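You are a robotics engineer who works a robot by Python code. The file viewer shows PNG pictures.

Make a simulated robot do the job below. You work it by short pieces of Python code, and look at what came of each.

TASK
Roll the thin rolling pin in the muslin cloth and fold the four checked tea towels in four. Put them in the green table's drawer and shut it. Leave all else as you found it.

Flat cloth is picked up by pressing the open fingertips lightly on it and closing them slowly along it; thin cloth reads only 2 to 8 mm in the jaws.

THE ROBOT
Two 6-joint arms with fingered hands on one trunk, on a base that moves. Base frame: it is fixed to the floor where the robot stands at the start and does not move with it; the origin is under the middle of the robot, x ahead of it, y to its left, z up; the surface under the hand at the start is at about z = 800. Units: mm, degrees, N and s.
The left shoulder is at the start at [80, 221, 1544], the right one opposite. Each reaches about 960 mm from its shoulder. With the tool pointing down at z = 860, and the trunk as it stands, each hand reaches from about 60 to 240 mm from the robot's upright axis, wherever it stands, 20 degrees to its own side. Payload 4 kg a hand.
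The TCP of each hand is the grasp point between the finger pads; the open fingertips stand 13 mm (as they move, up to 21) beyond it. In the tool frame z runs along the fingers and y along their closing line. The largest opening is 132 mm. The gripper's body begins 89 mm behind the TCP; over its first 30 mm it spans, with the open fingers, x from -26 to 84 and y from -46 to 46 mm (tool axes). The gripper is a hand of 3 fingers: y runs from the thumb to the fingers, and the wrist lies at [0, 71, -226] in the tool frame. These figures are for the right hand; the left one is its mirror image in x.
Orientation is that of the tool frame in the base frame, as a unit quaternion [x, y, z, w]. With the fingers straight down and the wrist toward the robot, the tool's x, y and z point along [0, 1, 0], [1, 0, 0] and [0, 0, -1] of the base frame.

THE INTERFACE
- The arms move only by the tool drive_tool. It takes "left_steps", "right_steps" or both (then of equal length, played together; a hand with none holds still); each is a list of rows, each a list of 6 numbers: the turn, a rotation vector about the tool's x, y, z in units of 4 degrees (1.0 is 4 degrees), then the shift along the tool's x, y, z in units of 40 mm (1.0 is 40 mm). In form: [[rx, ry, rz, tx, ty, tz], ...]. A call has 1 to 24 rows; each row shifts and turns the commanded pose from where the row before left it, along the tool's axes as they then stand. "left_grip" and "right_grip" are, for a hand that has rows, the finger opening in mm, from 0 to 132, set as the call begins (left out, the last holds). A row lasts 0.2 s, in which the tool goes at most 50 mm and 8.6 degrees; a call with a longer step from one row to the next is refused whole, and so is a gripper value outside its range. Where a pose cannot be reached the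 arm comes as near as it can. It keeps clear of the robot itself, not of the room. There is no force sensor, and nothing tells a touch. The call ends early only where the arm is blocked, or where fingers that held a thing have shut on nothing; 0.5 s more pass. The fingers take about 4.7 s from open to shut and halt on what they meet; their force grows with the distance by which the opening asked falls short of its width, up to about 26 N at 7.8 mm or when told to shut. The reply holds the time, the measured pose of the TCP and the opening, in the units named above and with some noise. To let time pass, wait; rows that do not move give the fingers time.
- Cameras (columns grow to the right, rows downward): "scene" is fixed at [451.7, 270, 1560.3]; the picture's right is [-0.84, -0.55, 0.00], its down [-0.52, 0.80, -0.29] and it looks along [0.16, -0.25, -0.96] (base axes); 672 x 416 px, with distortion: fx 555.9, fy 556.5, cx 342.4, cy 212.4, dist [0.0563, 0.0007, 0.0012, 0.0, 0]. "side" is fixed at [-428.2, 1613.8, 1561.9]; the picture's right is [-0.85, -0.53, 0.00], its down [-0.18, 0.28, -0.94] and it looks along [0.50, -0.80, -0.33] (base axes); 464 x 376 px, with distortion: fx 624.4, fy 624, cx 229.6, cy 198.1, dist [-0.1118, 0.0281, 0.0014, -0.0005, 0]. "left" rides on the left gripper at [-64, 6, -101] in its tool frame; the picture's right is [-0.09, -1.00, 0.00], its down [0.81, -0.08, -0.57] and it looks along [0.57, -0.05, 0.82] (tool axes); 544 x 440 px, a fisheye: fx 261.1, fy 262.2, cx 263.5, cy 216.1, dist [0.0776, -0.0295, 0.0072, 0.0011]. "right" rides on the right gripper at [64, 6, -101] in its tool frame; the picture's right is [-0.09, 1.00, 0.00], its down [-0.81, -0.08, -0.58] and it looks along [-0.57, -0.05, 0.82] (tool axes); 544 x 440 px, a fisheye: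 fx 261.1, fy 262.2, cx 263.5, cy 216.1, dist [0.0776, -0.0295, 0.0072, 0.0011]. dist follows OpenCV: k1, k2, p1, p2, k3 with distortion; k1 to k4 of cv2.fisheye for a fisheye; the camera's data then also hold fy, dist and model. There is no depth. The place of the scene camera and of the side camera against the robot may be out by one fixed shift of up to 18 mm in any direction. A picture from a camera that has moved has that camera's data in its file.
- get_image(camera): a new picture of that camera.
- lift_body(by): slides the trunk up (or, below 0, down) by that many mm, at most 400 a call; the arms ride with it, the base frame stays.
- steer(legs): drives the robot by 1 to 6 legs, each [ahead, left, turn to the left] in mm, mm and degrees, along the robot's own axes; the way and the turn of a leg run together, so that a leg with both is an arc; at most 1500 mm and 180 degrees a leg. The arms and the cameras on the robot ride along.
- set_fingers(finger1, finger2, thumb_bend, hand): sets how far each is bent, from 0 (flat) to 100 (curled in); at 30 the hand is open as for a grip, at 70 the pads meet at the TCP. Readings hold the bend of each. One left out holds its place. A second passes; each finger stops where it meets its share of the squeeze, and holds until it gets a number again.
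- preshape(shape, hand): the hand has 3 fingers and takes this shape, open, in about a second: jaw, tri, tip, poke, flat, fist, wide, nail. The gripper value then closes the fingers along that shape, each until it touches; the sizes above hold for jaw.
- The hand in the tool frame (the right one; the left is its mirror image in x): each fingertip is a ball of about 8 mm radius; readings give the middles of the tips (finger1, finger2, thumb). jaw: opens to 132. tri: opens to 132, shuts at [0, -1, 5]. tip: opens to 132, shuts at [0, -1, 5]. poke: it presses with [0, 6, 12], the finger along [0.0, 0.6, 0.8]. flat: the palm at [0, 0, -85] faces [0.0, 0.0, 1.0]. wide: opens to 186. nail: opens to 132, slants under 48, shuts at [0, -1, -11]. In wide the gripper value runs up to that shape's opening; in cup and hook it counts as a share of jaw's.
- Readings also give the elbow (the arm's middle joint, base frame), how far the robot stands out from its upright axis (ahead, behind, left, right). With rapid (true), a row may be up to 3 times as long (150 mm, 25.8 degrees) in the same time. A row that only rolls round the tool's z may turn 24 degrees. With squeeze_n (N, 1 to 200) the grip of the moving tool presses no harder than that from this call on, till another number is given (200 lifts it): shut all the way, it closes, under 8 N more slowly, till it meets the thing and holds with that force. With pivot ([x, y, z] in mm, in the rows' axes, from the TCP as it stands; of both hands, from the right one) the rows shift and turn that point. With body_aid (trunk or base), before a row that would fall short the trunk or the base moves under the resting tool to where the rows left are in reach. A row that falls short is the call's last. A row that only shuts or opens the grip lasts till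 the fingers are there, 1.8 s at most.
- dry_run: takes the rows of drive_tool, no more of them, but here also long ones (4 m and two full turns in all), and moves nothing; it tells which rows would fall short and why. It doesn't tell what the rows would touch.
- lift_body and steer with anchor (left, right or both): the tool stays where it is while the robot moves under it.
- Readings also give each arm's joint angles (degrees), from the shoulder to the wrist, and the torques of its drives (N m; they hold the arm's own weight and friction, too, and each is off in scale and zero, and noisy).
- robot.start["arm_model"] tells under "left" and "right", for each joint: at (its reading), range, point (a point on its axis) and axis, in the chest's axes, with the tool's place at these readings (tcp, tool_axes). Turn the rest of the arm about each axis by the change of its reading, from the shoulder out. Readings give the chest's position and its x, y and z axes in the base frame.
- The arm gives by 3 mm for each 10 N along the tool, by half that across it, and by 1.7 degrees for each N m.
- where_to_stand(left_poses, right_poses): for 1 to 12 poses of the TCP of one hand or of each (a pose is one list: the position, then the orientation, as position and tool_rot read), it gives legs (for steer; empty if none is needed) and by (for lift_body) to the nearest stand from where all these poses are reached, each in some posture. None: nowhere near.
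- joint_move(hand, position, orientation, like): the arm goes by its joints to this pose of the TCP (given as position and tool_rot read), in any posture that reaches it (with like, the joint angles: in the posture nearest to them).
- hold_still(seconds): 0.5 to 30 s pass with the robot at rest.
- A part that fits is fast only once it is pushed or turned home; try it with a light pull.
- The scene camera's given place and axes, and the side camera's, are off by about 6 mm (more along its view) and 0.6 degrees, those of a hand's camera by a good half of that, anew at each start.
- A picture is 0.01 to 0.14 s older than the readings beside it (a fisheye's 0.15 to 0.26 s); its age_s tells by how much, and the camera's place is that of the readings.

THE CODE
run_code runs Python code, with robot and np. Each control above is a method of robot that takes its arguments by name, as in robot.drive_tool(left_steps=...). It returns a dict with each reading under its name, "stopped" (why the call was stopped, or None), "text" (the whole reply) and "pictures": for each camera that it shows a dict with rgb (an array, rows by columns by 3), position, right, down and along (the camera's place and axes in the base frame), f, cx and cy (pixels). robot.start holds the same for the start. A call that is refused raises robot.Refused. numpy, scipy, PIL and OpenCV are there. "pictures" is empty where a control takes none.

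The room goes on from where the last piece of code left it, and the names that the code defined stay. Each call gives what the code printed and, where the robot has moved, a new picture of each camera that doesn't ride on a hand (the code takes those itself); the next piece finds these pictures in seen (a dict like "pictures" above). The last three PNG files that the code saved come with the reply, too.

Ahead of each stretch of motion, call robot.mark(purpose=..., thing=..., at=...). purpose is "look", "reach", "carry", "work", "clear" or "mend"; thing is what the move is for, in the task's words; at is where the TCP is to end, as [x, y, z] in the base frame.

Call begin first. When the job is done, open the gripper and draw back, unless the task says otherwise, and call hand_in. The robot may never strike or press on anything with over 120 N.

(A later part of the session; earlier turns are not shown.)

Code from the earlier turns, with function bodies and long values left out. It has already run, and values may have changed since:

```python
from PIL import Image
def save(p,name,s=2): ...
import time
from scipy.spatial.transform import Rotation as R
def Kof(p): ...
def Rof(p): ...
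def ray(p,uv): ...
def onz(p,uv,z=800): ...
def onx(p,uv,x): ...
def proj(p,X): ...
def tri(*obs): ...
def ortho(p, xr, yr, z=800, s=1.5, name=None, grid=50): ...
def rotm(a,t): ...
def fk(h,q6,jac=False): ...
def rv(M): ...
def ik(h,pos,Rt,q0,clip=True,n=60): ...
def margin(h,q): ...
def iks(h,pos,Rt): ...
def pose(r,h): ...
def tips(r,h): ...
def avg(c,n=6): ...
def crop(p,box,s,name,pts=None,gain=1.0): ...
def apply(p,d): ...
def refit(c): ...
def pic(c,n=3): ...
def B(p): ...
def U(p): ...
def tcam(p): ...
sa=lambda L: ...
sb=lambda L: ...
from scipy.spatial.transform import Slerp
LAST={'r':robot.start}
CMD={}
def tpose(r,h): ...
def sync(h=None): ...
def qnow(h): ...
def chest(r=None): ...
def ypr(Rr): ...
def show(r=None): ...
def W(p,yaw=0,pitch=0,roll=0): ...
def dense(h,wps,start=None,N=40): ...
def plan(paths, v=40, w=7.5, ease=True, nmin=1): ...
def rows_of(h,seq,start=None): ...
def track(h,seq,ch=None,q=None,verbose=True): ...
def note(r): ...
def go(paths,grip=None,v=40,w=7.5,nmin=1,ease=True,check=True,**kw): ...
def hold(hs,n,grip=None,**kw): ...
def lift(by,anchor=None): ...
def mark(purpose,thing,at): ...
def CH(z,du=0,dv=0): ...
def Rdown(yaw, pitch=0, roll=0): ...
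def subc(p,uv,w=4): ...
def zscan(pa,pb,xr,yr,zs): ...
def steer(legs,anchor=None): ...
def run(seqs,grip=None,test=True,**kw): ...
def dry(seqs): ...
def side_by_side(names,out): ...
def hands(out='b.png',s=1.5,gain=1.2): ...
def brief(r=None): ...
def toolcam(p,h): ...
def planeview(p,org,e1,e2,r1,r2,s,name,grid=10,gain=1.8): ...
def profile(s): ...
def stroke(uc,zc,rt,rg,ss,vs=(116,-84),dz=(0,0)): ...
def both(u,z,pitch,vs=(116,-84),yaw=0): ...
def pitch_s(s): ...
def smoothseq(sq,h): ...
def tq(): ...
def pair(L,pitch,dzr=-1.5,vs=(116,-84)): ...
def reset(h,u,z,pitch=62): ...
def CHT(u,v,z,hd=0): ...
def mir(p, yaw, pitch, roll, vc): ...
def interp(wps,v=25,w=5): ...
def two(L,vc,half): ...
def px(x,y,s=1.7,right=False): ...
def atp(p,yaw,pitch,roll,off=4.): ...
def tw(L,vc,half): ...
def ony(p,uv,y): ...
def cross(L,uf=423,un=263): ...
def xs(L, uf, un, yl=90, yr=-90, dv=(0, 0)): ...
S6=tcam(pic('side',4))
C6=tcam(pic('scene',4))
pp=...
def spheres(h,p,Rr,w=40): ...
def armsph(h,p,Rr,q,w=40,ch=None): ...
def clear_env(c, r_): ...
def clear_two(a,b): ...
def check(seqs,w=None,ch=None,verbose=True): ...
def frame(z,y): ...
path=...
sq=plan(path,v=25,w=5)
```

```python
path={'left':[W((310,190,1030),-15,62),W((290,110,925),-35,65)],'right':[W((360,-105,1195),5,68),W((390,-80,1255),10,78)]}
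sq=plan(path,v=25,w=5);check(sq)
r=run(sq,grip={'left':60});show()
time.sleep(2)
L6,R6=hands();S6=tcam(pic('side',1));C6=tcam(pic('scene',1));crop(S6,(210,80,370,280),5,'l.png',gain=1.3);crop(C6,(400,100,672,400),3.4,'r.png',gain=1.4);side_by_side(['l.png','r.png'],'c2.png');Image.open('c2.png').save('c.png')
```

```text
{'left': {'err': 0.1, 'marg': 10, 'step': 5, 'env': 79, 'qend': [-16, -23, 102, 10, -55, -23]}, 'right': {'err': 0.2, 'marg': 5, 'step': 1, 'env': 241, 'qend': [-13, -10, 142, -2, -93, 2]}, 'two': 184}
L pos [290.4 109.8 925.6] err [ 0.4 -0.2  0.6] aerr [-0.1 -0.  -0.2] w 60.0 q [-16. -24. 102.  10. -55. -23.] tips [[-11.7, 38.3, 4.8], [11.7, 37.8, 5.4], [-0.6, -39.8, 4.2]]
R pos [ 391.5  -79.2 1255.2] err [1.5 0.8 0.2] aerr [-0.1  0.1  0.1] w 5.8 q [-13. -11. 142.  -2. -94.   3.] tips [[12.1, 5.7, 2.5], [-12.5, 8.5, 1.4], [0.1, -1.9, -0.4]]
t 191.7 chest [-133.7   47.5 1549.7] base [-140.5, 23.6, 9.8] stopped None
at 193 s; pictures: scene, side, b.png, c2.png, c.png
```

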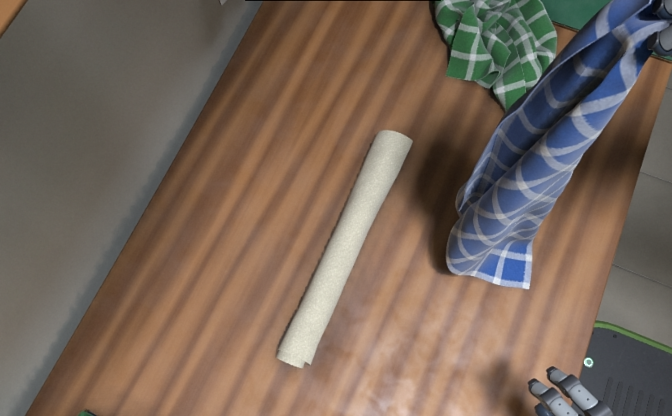

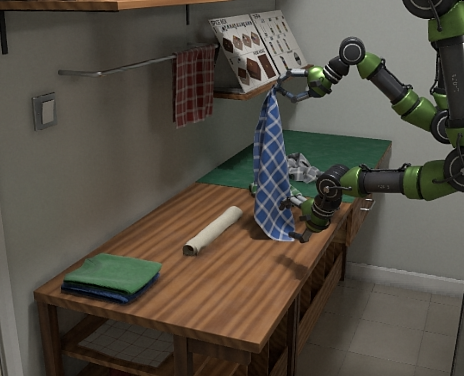

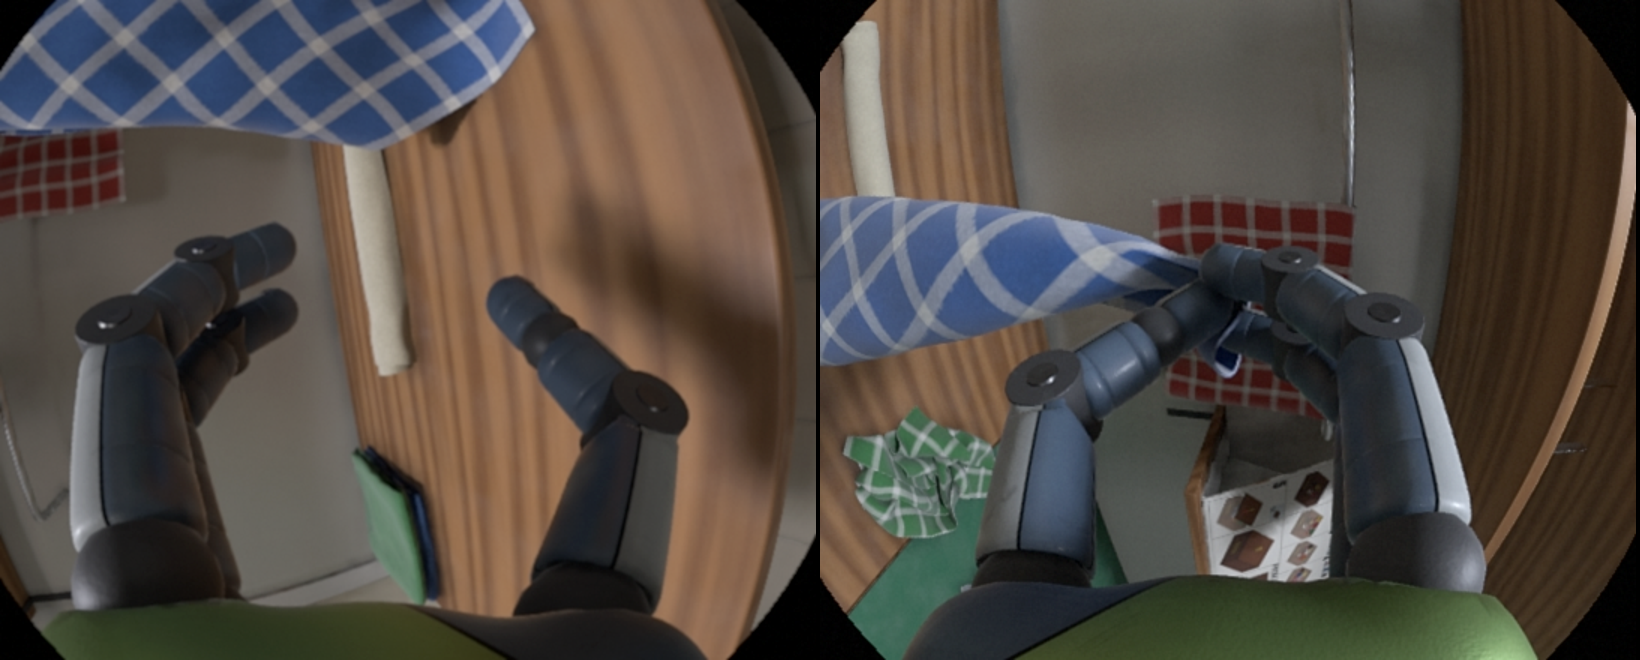

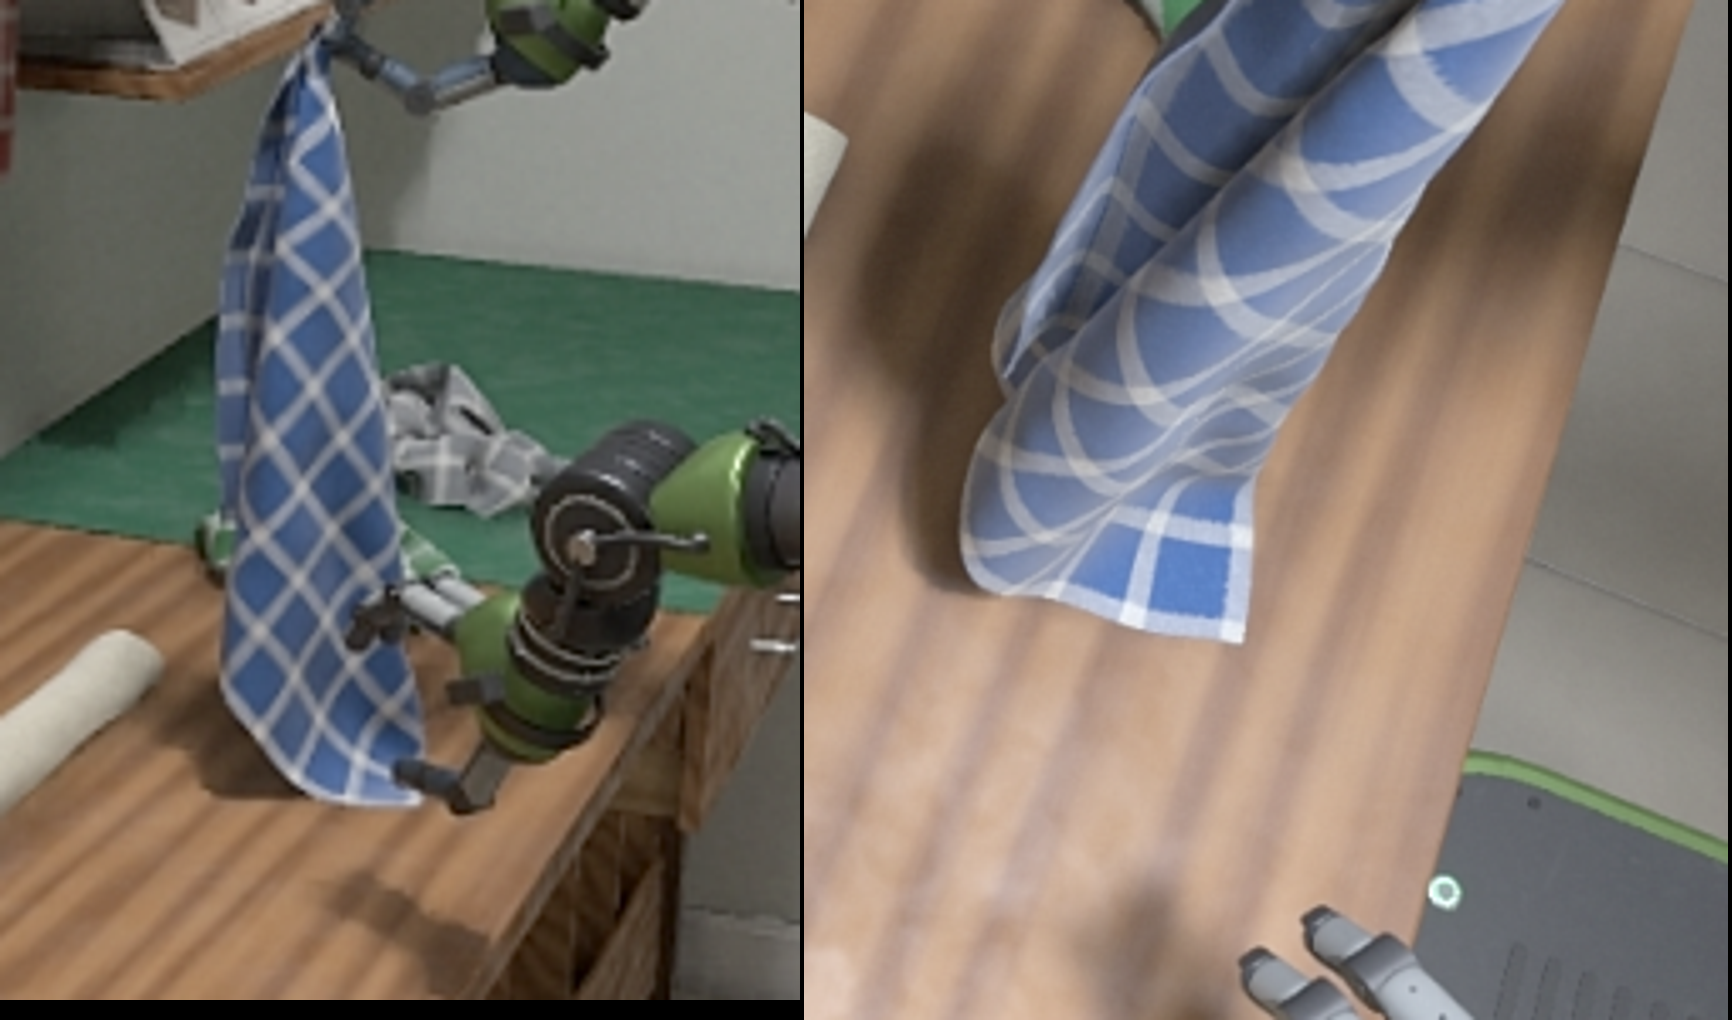

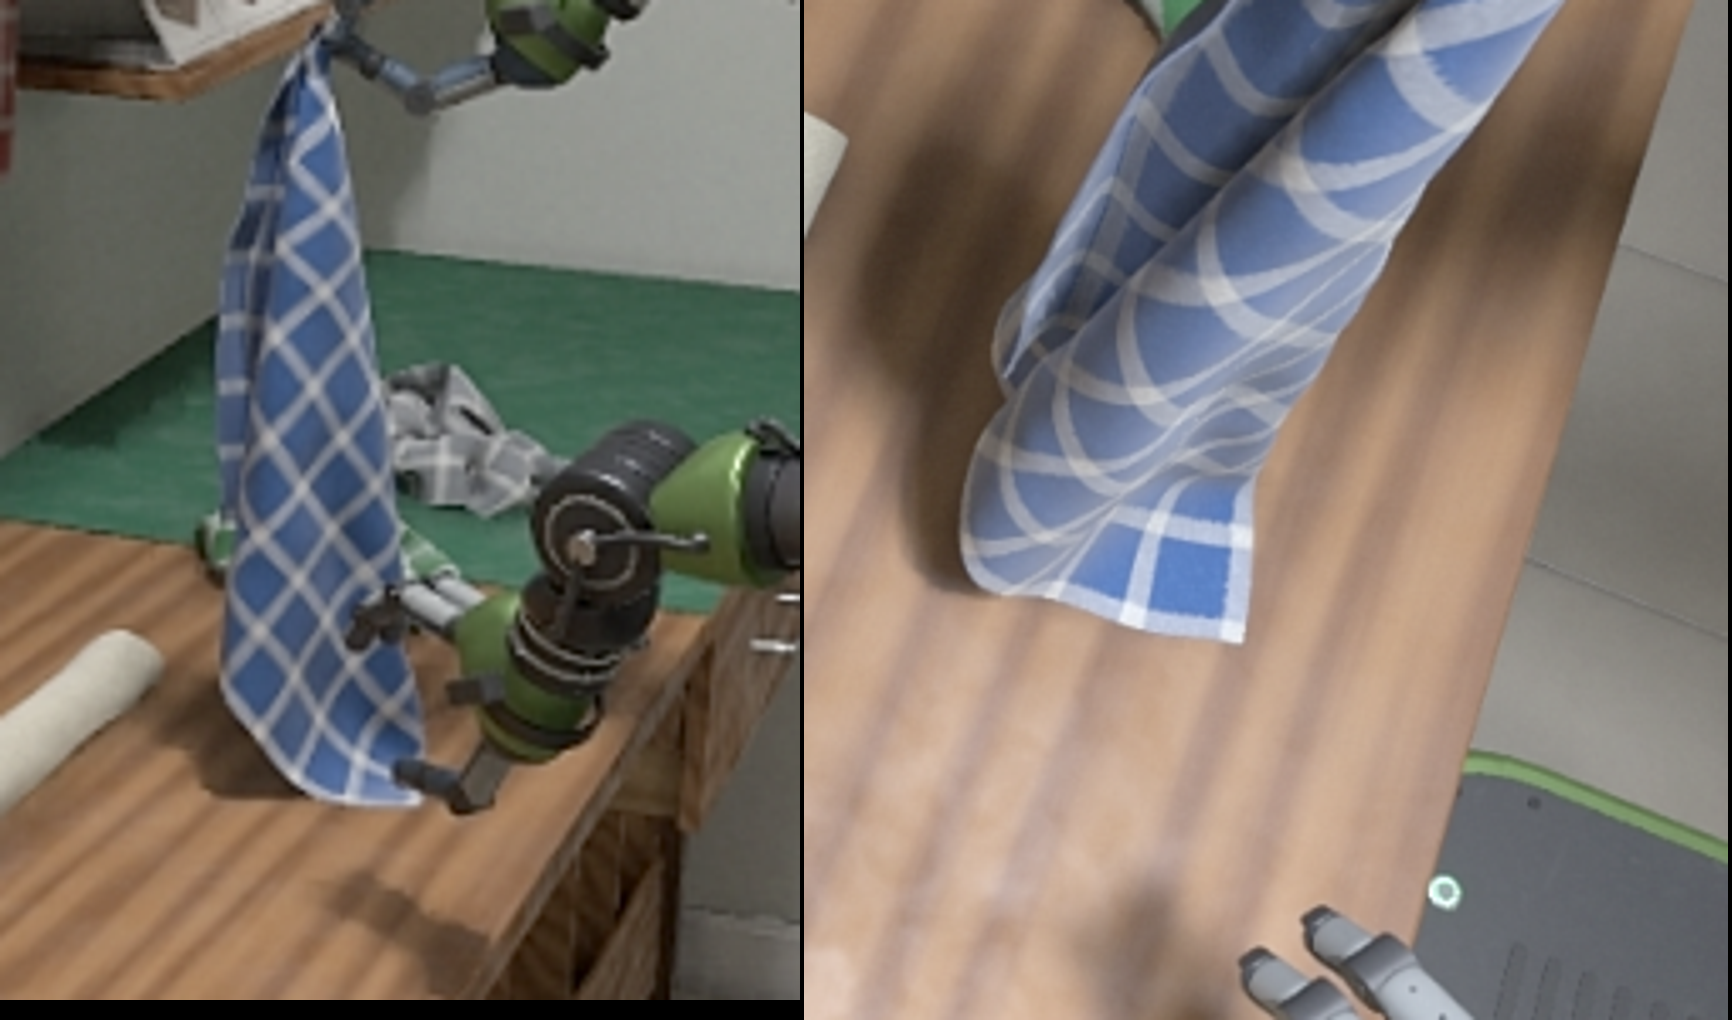

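```python
RL=frame((1,-.12,-.10),(.12,1,0))
path={'left':[(np.array([275,70,915.]),Slerp([0,1],R.from_matrix([CMD['left'][1],RL]))(.5).as_matrix()),(np.array([285,-20,895.]),RL)],'right':[W((405,-60,1315),18,85),W((415,-45,1375),25,92)]}
sq=plan(path,v=18,w=7);check(sq)
r=run(sq);show()
time.sleep(2)
def views(sbox,cbox,ss=5,cs=3.4,n=1):
    global S6,C6
    S6=tcam(pic('side',n));C6=tcam(pic('scene',n))
    a=np.array(crop(S6,sbox,ss,None,gain=1.3));b=np.array(crop(C6,cbox,cs,None,gain=1.4));H=max(len(a),len(b))
    Image.fromarray(np.concatenate([np.pad(i,((0,H-len(i)),(0,4),(0,0))) for i in(a,b)],1)).save('c.png')
    global sp,cp_
    sp=lambda x,y:(sbox[0]+x/ss-.5,sbox[1]+y/ss-.5)
    cp_=lambda x,y:(cbox[0]+(x-a.shape[1]-4)/cs-.5,cbox[1]+y/cs-.5)
L6,R6=hands();views((210,60,370,260),(400,100,672,400))
```

```text
{'left': {'err': 160.8, 'marg': 0, 'step': 25, 'env': 69, 'qend': [-60, -5, 48, 164, -44, -98]}, 'right': {'err': 0.1, 'marg': 2, 'step': 1, 'env': 148, 'qend': [-7, 1, 145, 14, -95, -10]}, 'two': 234}
Traceback (most recent call last):
  File "code71", line 5, in <module>
    r=run(sq);show()
  File "code17", line 11, in run
    if bad:raise RuntimeError(str(bad))
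           ^^^^^^^^^^^^^^^^^^^^^^^^^^^^
RuntimeError: [('left hand would fall short', 'row 14, 15, 16 (row 14: joint 4 at its end (1 is at the shoulder); short by 16.0 mm and 7.0 degrees; another posture of the arm reaches the last pose; with body_aid the robot looks for a place from which the rows are in reach)')]
at 193 s; pictures: scene, side
```

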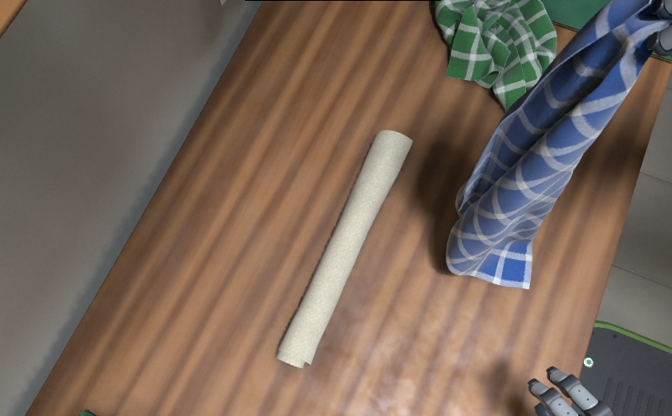

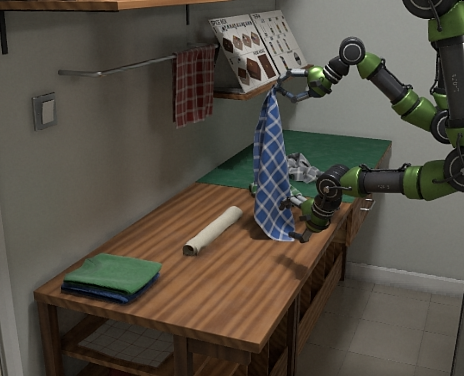

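```python
def views(sbox,cbox,ss=5,cs=3.4,n=1):
    global S6,C6,sp,cq
    S6=tcam(pic('side',n));C6=tcam(pic('scene',n))
    a=np.array(crop(S6,sbox,ss,None,gain=1.3));b=np.array(crop(C6,cbox,cs,None,gain=1.4));H=max(len(a),len(b))
    Image.fromarray(np.concatenate([np.pad(i,((0,H-len(i)),(0,4),(0,0))) for i in(a,b)],1)).save('c.png')
    sp=lambda x,y:(sbox[0]+x/ss-.5,sbox[1]+y/ss-.5)
    cq=lambda x,y:(cbox[0]+(x-a.shape[1]-4)/cs-.5,cbox[1]+y/cs-.5)
r=go({'right':[W((405,-60,1315),18,85),W((415,-45,1375),25,92)]},v=18);show()
time.sleep(2)
L6,R6=hands();views((210,60,370,260),(400,100,672,400))
```

```text
L pos [290.6 109.5 925.8] err [ 0.6 -0.5  0.8] aerr [-0.2  0.1 -0.2] w 60.0 q [-16. -24. 102.  10. -55. -23.] tips [[-11.7, 38.3, 4.8], [11.7, 37.8, 5.4], [-0.6, -39.8, 4.2]]
R pos [ 416.1  -43.8 1374.9] err [ 1.1  1.2 -0.1] aerr [ 0.   0.1 -0.1] w 5.8 q [ -7.   1. 146.  14. -96. -10.] tips [[12.3, 4.9, 2.1], [-12.5, 8.5, 1.4], [0.1, -1.9, -0.4]]
t 195.6 chest [-133.3   47.6 1549.7] base [-140.5, 23.6, 9.8] stopped None
at 197 s; pictures: scene, side, b.png, c.png
```

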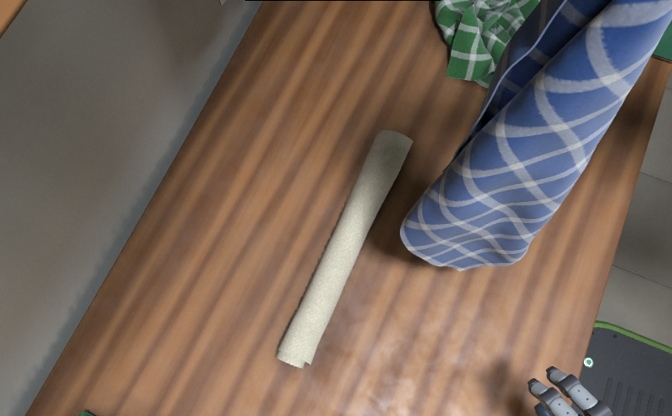

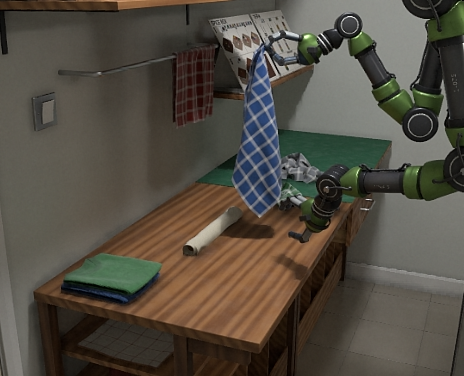

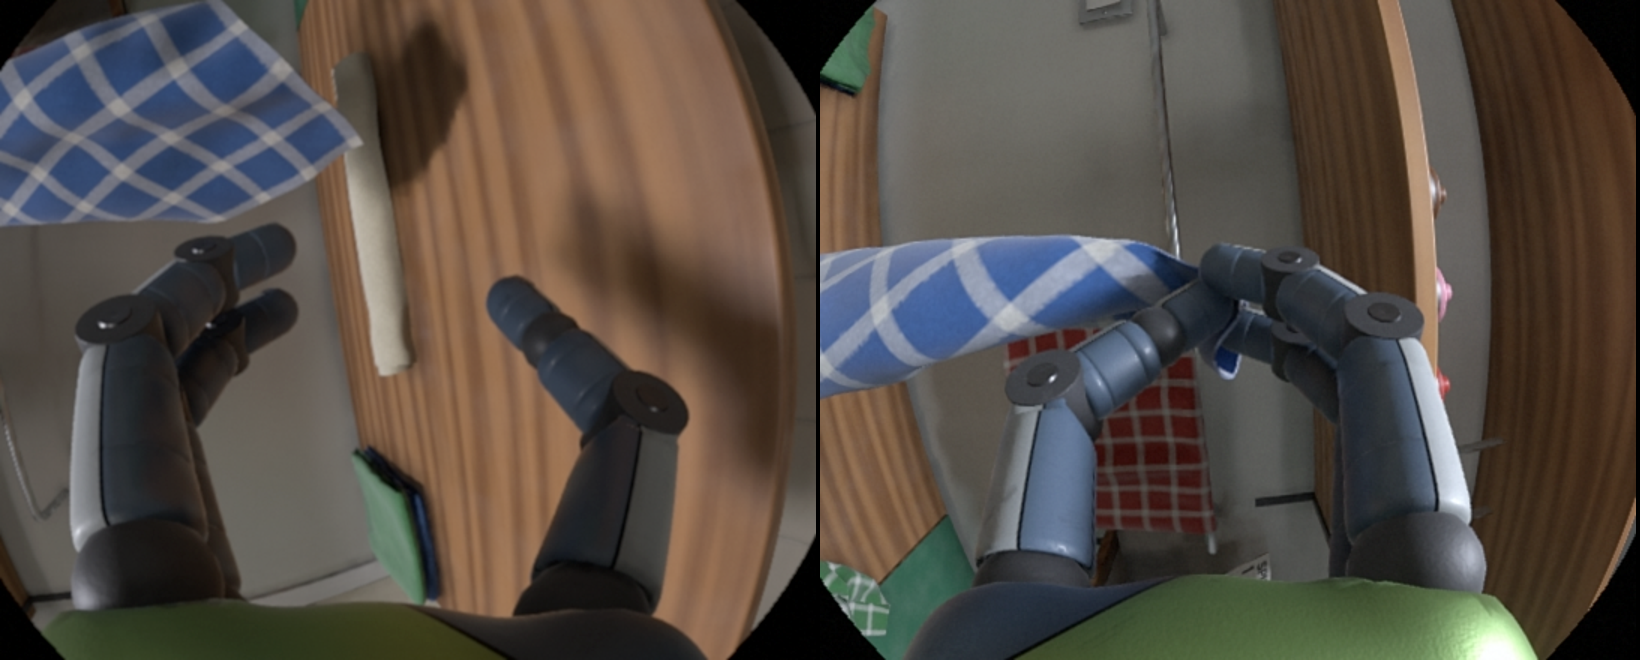

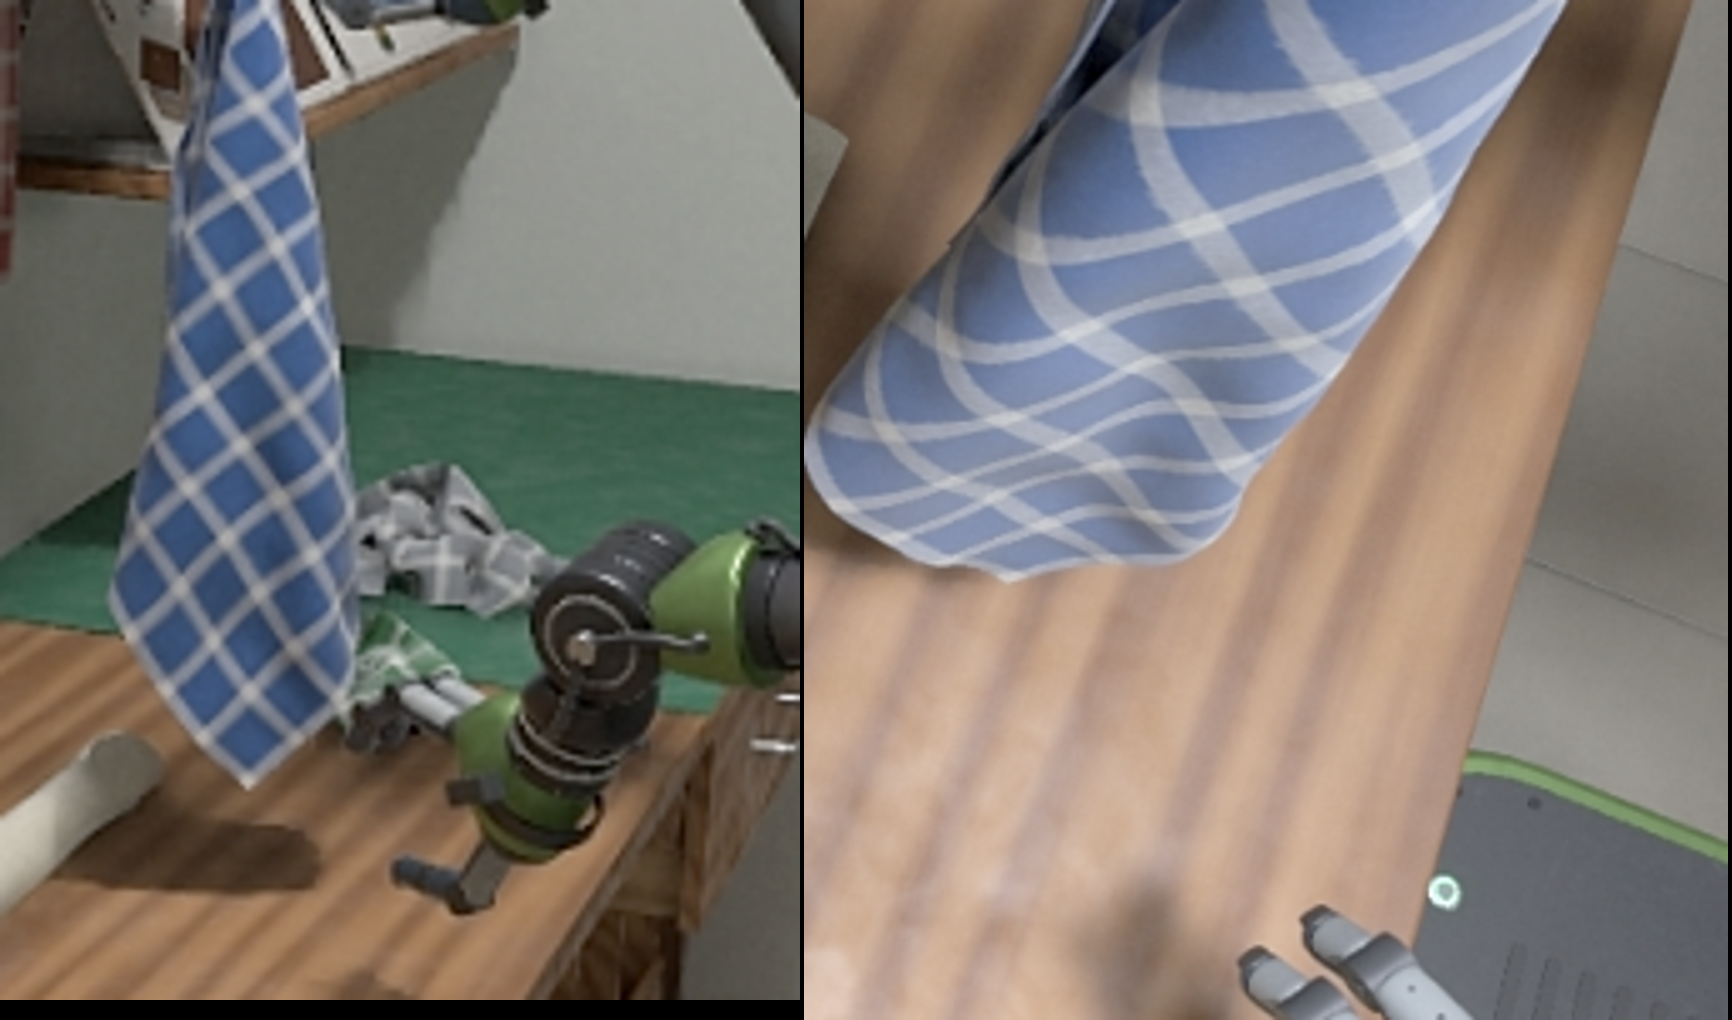

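```python
import time
show()
L6,R6=hands()
views((120,20,330,260),(100,0,500,416),ss=4,cs=2.2)
```

```text
L pos [290.6 109.5 925.8] err [ 0.6 -0.5  0.8] aerr [-0.2  0.1 -0.2] w 60.0 q [-16. -24. 102.  10. -55. -23.] tips [[-11.7, 38.3, 4.8], [11.7, 37.8, 5.4], [-0.6, -39.8, 4.2]]
R pos [ 416.1  -43.8 1374.9] err [ 1.1  1.2 -0.1] aerr [ 0.   0.1 -0.1] w 5.8 q [ -7.   1. 146.  14. -96. -10.] tips [[12.3, 4.9, 2.1], [-12.5, 8.5, 1.4], [0.1, -1.9, -0.4]]
t 195.6 chest [-133.3   47.6 1549.7] base [-140.5, 23.6, 9.8] stopped None
at 197 s; pictures: b.png, c.png
```

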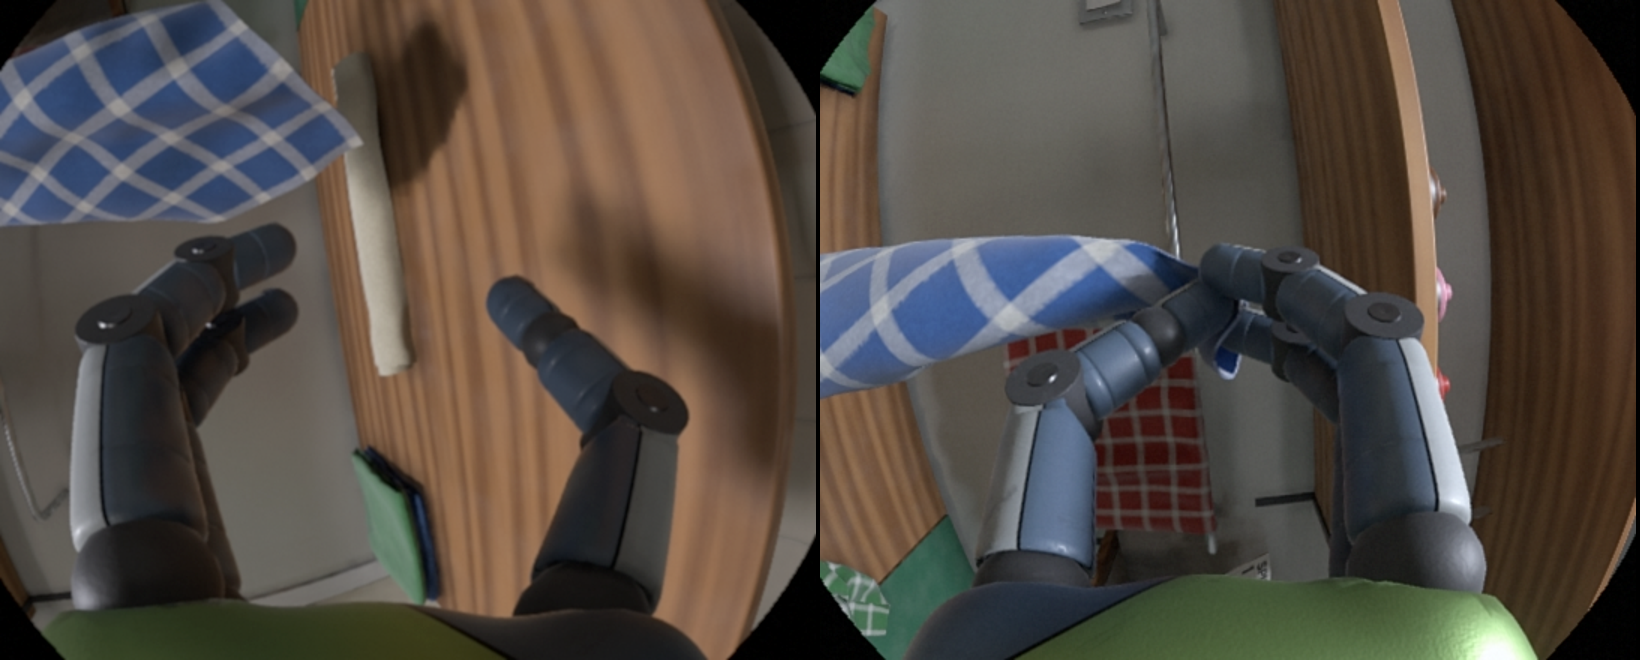

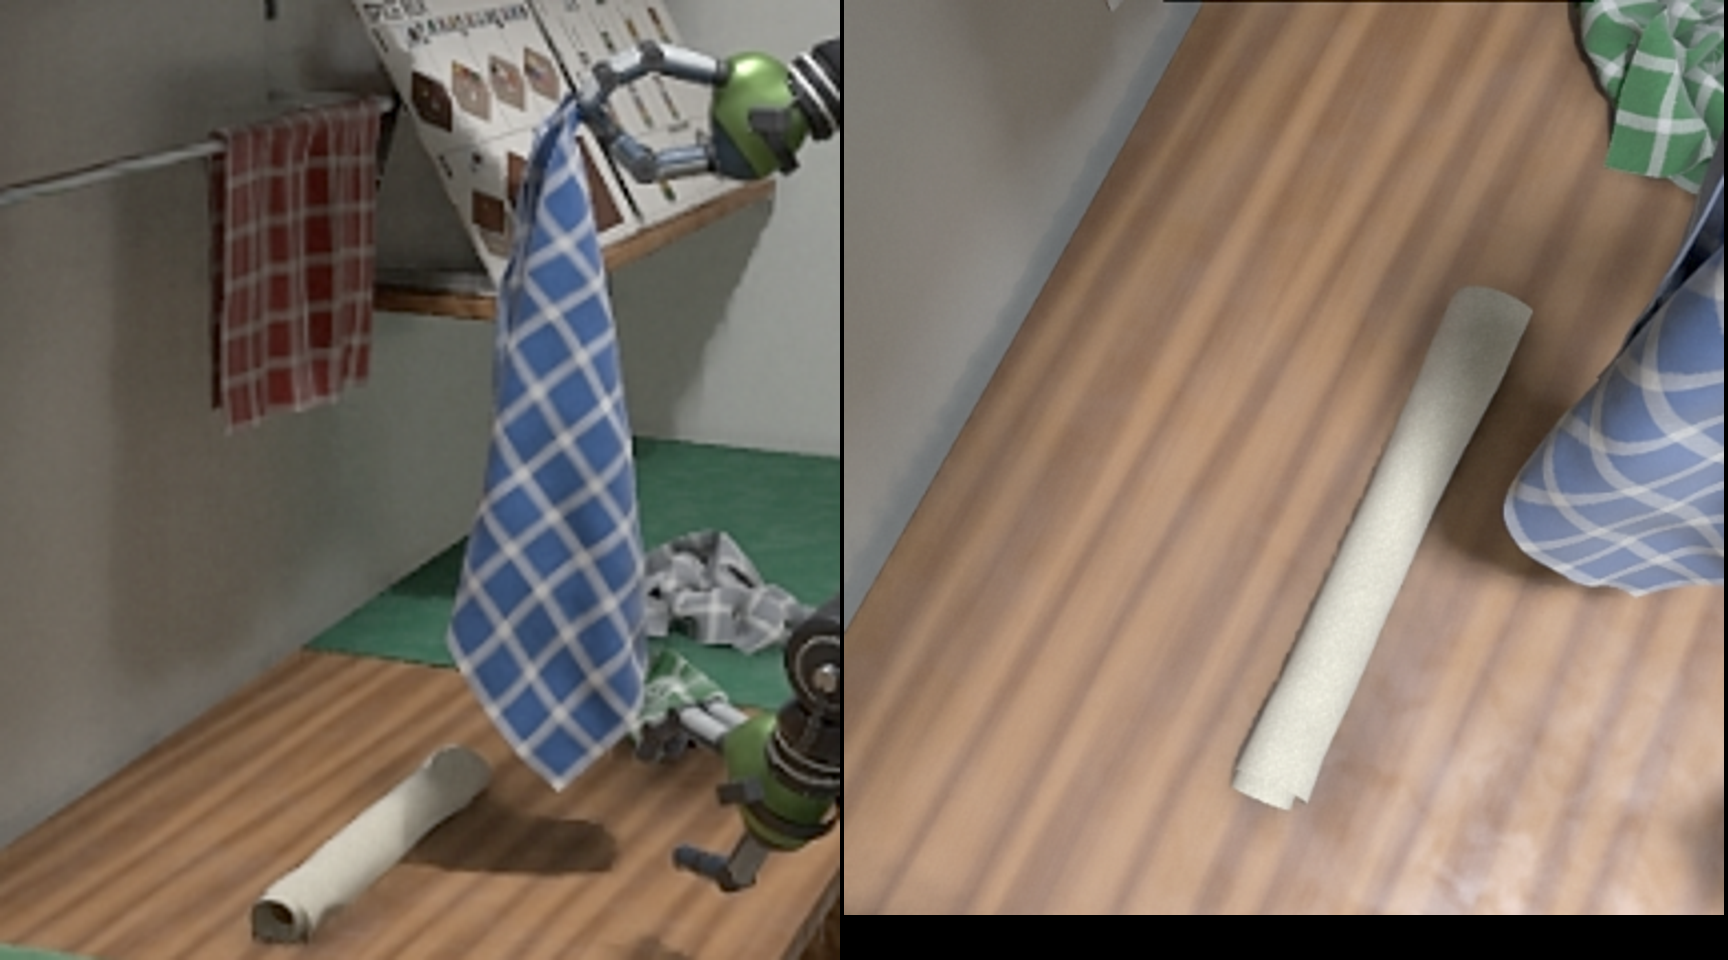

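```python
Cc=tri((L6,px(362,144,1.5)),(S6,sp(558,790)),(C6,cq(1635,596)));print(Cc)
print(tri((L6,px(362,144,1.5)),(C6,cq(1635,596))), tri((L6,px(362,144,1.5)),(S6,sp(558,790))))
# stripe crossings near the tip
crop(L6,(60,0,260,160),5,'a.png',gain=1.3)
a=np.array(crop(S6,(220,150,295,225),10,None,gain=1.3));b=np.array(crop(C6,(390,190,520,290),7.5,None,gain=1.3))
Image.fromarray(np.concatenate([a,b],1)).save('c.png')
```

```text
(array([414. ,  -0.3, 875.4]), [0.2, 0.3, 0.1])
(array([413.9,  -0.3, 875.1]), [0.0, 0.0]) (array([414.1,  -0.4, 875.3]), [0.2, 0.2])
at 197 s; pictures: a.png, c.png
```

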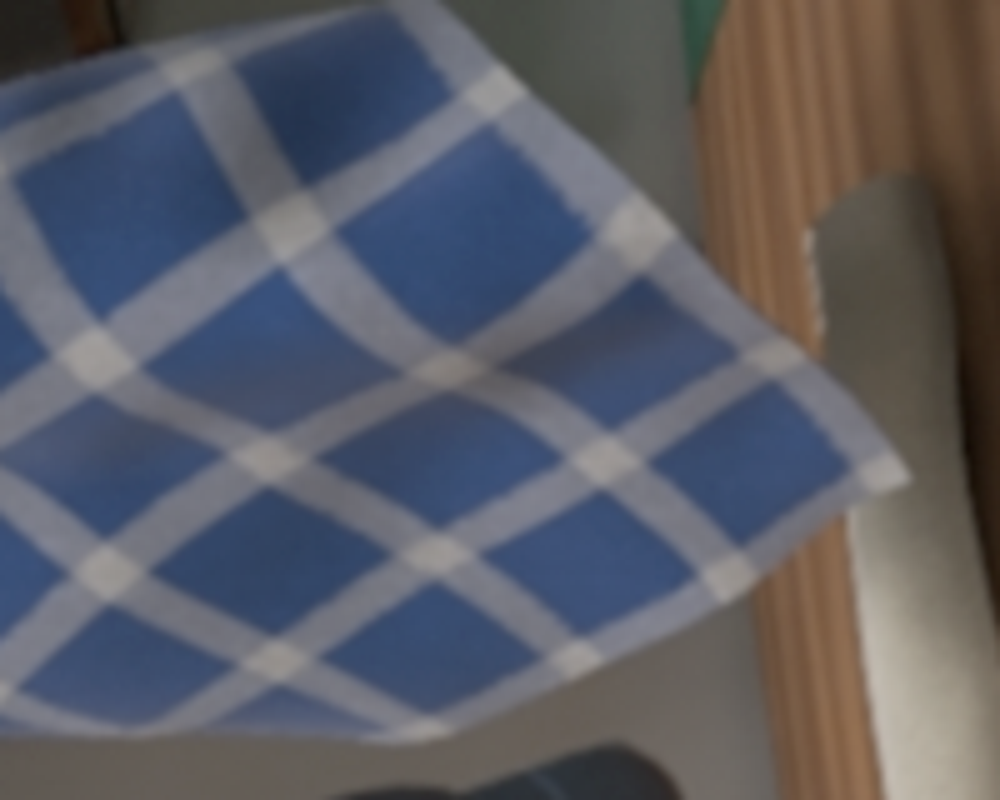

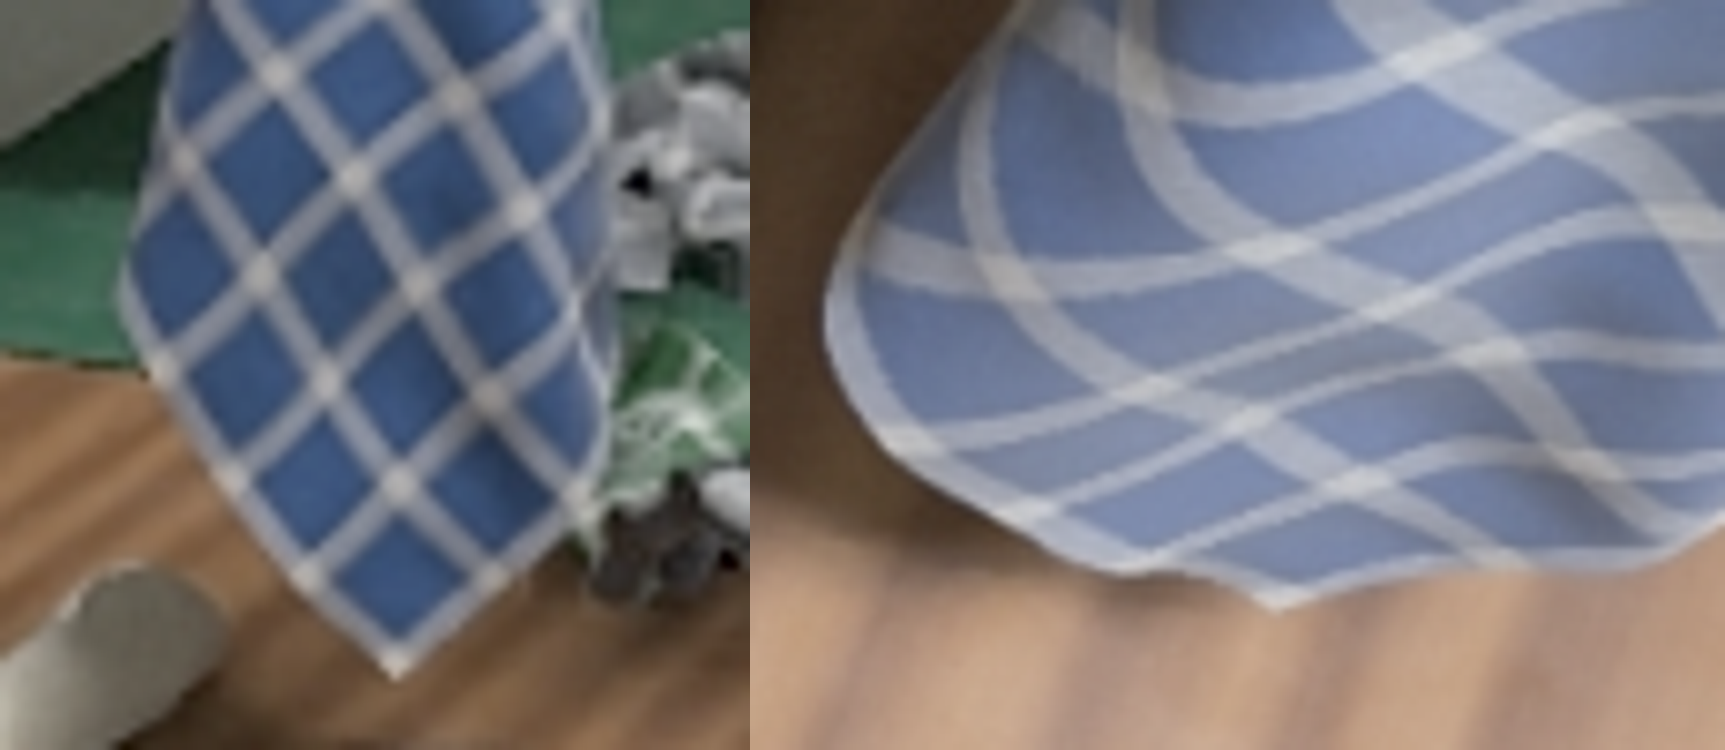

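```python
lq=lambda x,y:(60+x/5-.5,y/5-.5); sq_=lambda x,y:(220+x/10-.5,150+y/10-.5); cq_=lambda x,y:(390+(x-750)/7.5-.5,190+y/7.5-.5)
for n,l,s,c in [('10',(775,358),(488,580),(1495,557)),('01',(728,577),(310,577),(1125,565)),('11',(603,463),(398,487),(1360,483)),('20',(637,235),(578,503),(1660,540)),('02',(575,658),(233,480),(1030,515)),('21',(450,368),(488,397),(1575,462)),('12',(440,555),(327,383),(1255,418))]:
    print(n,tri((L6,lq(*l)),(S6,sq_(*s)),(C6,cq_(*c))))
print(robot.start['arm_model']['left'])
```

```text
10 (array([389. , -13.2, 906.3]), [0.9, 1.1, 0.5])
01 (array([439.5,   9.9, 907.4]), [1.3, 1.2, 1.9])
11 (array([416. ,  -6.9, 934.5]), [0.8, 1.4, 0.9])
20 (array([367.2, -21.3, 931.7]), [3.8, 2.5, 4.7])
02 (array([459.5,  17.9, 938.6]), [1.1, 1.2, 0.5])
21 (array([391.6, -14.4, 963.2]), [1.0, 0.5, 0.5])
12 (array([436.8,   0. , 966.3]), [0.4, 1.0, 1.0])
{'at': [-12.66, 40.67, 0.0, 30.9, 8.65, -110.56, 12.83], 'range': [[-107.0, 107.0], [-66.0, 124.0], [0.0, 0.0], [2.0, 147.0], [-164.0, 164.0], [-115.0, 115.0], [-172.0, 172.0]], 'point': [[74.4, 220.8, 104.0], [74.7, 220.8, 0.4], [146.5, 204.7, -84.7], [342.1, 160.9, -258.4], [432.0, 140.8, -328.7], [647.5, 92.4, -401.5], [602.8, 92.4, -455.3]], 'axis': [[-0.0034, 0.0, 1.0], [-0.2192, -0.9757, -0.0008], [0.0, 0.0, 0.0], [-0.2192, -0.9757, -0.0008], [-0.9267, 0.208, 0.313], [-0.1709, -0.975, 0.142], [0.6389, 0.0001, 0.7693]], 'slides': [False, False, False, False, False, False, False], 'tcp': [577.9, 92.4, -627.4], 'tool_axes': [[0.0001, 1.0, -0.0002], [1.0, -0.0001, 0.0051], [0.0051, -0.0002, -1.0]]}
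at 197 s; pictures: none, as the robot has not moved
```

```python
def zy(hd,el,spin):
    # z heading hd, elevation el; spin 0: y (fingers) up; spin -90: y to the left; +90: y to the right
    z=np.array([np.cos(np.radians(hd))*np.cos(np.radians(el)),np.sin(np.radians(hd))*np.cos(np.radians(el)),np.sin(np.radians(el))])
    F=frame(z,[0,0,1]);return R.from_rotvec(z*np.radians(spin)).as_matrix()@F
def AP(p,hd,el,spin,off=4.):
    Rr=zy(hd,el,spin);return (np.array(p,float)-off*Rr[:,2],Rr)
print(zy(25,0,-90).round(2))
P=np.array([414.5,-3,900])
for dz in (0,60):
  for hd in (-10,5,20,35):
    for el in (-10,5,20):
        for spin in (-90,-60):
            g=AP(P+[0,0,dz],hd,el,spin);pre=(g[0]-70*g[1][:,2],g[1])
            o=check(plan({'left':[pre,g]},40,7.5,True,1),verbose=False)
            print(dz,hd,el,spin,o)
```

```text
[[-0.  -0.4  0.9]
 [ 0.   0.9  0.4]
 [-1.   0.   0. ]]
0 -10 -10 -90 {'left': {'err': 0.1, 'marg': 14, 'step': 17, 'env': 69, 'qend': [-32, 3, 49, 146, -34, -57]}, 'two': 253}
0 -10 -10 -60 {'left': {'err': 0.1, 'marg': 43, 'step': 20, 'env': 67, 'qend': [-33, 0, 61, 97, -14, -31]}, 'two': 238}
0 -10 5 -90 {'left': {'err': 18.6, 'marg': 0, 'step': 26, 'env': 18, 'qend': [-32, 24, 2, 161, -69, -85]}, 'two': 206}
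0 -10 5 -60 {'left': {'err': 10.8, 'marg': 0, 'step': 33, 'env': 38, 'qend': [-34, 9, 36, 159, -32, -102]}, 'two': 240}
0 -10 20 -90 {'left': {'err': 69.2, 'marg': 1, 'step': 15, 'env': -42, 'qend': [-31, 9, 30, 161, -66, -90]}, 'two': 247}
0 -10 20 -60 {'left': {'err': 64.3, 'marg': 0, 'step': 29, 'env': -9, 'qend': [-34, 10, 30, 163, -47, -117]}, 'two': 240}
0 5 -10 -90 {'left': {'err': 250.5, 'marg': 0, 'step': 91, 'env': 69, 'qend': [-45, 7, 40, 164, -36, -95]}, 'two': 201}
0 5 -10 -60 {'left': {'err': 52.9, 'marg': 0, 'step': 28, 'env': 67, 'qend': [-43, 4, 56, -108, -9, 172]}, 'two': 176}
0 5 5 -90 {'left': {'err': 197.9, 'marg': 0, 'step': 36, 'env': 25, 'qend': [-44, 23, 3, 164, -68, -101]}, 'two': 170}
0 5 5 -60 {'left': {'err': 217.8, 'marg': 0, 'step': 69, 'env': 37, 'qend': [-49, 22, 9, -156, -48, 172]}, 'two': 165}
0 5 20 -90 {'left': {'err': 186.4, 'marg': 0, 'step': 31, 'env': -30, 'qend': [-42, 10, 28, 164, -65, -106]}, 'two': 222}
0 5 20 -60 {'left': {'err': 52.5, 'marg': 0, 'step': 65, 'env': -9, 'qend': [-44, 25, 2, 15, 61, 49]}, 'two': 165}
0 20 -10 -90 {'left': {'err': 317.5, 'marg': 0, 'step': 40, 'env': 69, 'qend': [-59, 30, 5, -137, -60, 172]}, 'two': 95}
0 20 -10 -60 {'left': {'err': 39.5, 'marg': 0, 'step': 18, 'env': 67, 'qend': [-50, 11, 46, -94, -28, 172]}, 'two': 131}
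0 20 5 -90 {'left': {'err': 307.5, 'marg': 0, 'step': 108, 'env': 27, 'qend': [-57, 27, 2, -147, -72, 172]}, 'two': 105}
0 20 5 -60 {'left': {'err': 204.4, 'marg': 0, 'step': 30, 'env': 35, 'qend': [-55, 30, 4, -133, -53, 172]}, 'two': 101}
0 20 20 -90 {'left': {'err': 326.2, 'marg': 0, 'step': 82, 'env': -26, 'qend': [-53, 11, 22, 164, -75, -116]}, 'two': 198}
0 20 20 -60 {'left': {'err': 206.0, 'marg': 0, 'step': 52, 'env': -10, 'qend': [-53, 17, 22, -139, -57, 170]}, 'two': 157}
0 35 -10 -90 {'left': {'err': 306.2, 'marg': 0, 'step': 31, 'env': 67, 'qend': [-60, 25, 24, -115, -59, 170]}, 'two': 40}
0 35 -10 -60 {'left': {'err': 118.0, 'marg': 0, 'step': 19, 'env': 66, 'qend': [-55, 32, 11, -99, -44, 172]}, 'two': 83}
0 35 5 -90 {'left': {'err': 283.9, 'marg': 0, 'step': 49, 'env': 22, 'qend': [-59, 31, 2, -131, -75, 172]}, 'two': 73}
0 35 5 -60 {'left': {'err': 143.1, 'marg': 0, 'step': 27, 'env': 32, 'qend': [-57, 32, 3, -115, -56, 172]}, 'two': 70}
0 35 20 -90 {'left': {'err': 308.2, 'marg': 0, 'step': 96, 'env': -33, 'qend': [-56, 19, 22, -140, -77, 169]}, 'two': 129}
0 35 20 -60 {'left': {'err': 177.3, 'marg': 0, 'step': 34, 'env': -12, 'qend': [-56, 29, 5, -124, -68, 172]}, 'two': 93}
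60 -10 -10 -90 {'left': {'err': 0.1, 'marg': 30, 'step': 20, 'env': 84, 'qend': [-32, -4, 70, 129, -24, -38]}, 'two': 233}
60 -10 -10 -60 {'left': {'err': 0.0, 'marg': 42, 'step': 8, 'env': 85, 'qend': [-33, -5, 78, 54, -17, 12]}, 'two': 212}
60 -10 5 -90 {'left': {'err': 0.0, 'marg': 5, 'step': 15, 'env': 76, 'qend': [-32, 3, 50, 154, -44, -73]}, 'two': 254}
60 -10 5 -60 {'left': {'err': 0.1, 'marg': 9, 'step': 36, 'env': 77, 'qend': [-34, -2, 63, 141, -18, -83]}, 'two': 245}
60 -10 20 -90 {'left': {'err': 20.6, 'marg': 1, 'step': 16, 'env': 14, 'qend': [-31, 13, 25, 159, -68, -90]}, 'two': 238}
60 -10 20 -60 {'left': {'err': 39.6, 'marg': 0, 'step': 28, 'env': 50, 'qend': [-34, 10, 34, 164, -45, -115]}, 'two': 238}
60 5 -10 -90 {'left': {'err': 312.3, 'marg': 0, 'step': 101, 'env': 83, 'qend': [-53, 8, 42, -150, -36, 172]}, 'two': 165}
60 5 -10 -60 {'left': {'err': 0.1, 'marg': 42, 'step': 19, 'env': 85, 'qend': [-43, -2, 75, -41, -13, 117]}, 'two': 144}
60 5 5 -90 {'left': {'err': 218.0, 'marg': 0, 'step': 40, 'env': 74, 'qend': [-44, 7, 40, 164, -47, -102]}, 'two': 213}
60 5 5 -60 {'left': {'err': 129.3, 'marg': 0, 'step': 45, 'env': 75, 'qend': [-46, 4, 54, -136, -23, 172]}, 'two': 182}
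60 5 20 -90 {'left': {'err': 168.9, 'marg': 0, 'step': 30, 'env': 21, 'qend': [-42, 13, 27, 164, -66, -105]}, 'two': 211}
60 5 20 -60 {'left': {'err': 0.2, 'marg': 17, 'step': 50, 'env': 50, 'qend': [-44, 16, 23, 20, 49, 42]}, 'two': 182}
60 20 -10 -90 {'left': {'err': 214.5, 'marg': 0, 'step': 27, 'env': 82, 'qend': [-55, 12, 46, -119, -40, 172]}, 'two': 114}
60 20 -10 -60 {'left': {'err': 0.0, 'marg': 18, 'step': 15, 'env': 83, 'qend': [-50, 4, 67, -68, -30, 153]}, 'two': 93}
60 20 5 -90 {'left': {'err': 318.1, 'marg': 0, 'step': 67, 'env': 71, 'qend': [-57, 25, 22, -137, -63, 172]}, 'two': 102}
60 20 5 -60 {'left': {'err': 60.5, 'marg': 0, 'step': 23, 'env': 72, 'qend': [-52, 11, 46, -109, -38, 172]}, 'two': 133}
60 20 20 -90 {'left': {'err': 51.8, 'marg': 14, 'step': 37, 'env': 23, 'qend': [-49, 19, 22, 26, 68, 60]}, 'two': 160}
60 20 20 -60 {'left': {'err': 140.7, 'marg': 0, 'step': 35, 'env': 50, 'qend': [-52, 29, 2, -139, -63, 172]}, 'two': 106}
60 35 -10 -90 {'left': {'err': 237.3, 'marg': 0, 'step': 22, 'env': 82, 'qend': [-58, 31, 15, -113, -58, 172]}, 'two': 67}
60 35 -10 -60 {'left': {'err': 0.1, 'marg': 4, 'step': 18, 'env': 83, 'qend': [-54, 14, 54, -73, -46, 167]}, 'two': 69}
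60 35 5 -90 {'left': {'err': 237.4, 'marg': 0, 'step': 36, 'env': 67, 'qend': [-58, 34, 2, -128, -73, 172]}, 'two': 44}
60 35 5 -60 {'left': {'err': 112.2, 'marg': 0, 'step': 22, 'env': 70, 'qend': [-56, 28, 19, -104, -55, 172]}, 'two': 77}
60 35 20 -90 {'left': {'err': 252.1, 'marg': 0, 'step': 57, 'env': 19, 'qend': [-55, 31, 2, -139, -83, 172]}, 'two': 88}
60 35 20 -60 {'left': {'err': 135.5, 'marg': 0, 'step': 27, 'env': 47, 'qend': [-55, 21, 27, -116, -62, 166]}, 'two': 107}
at 197 s; pictures: none, as the robot has not moved
```

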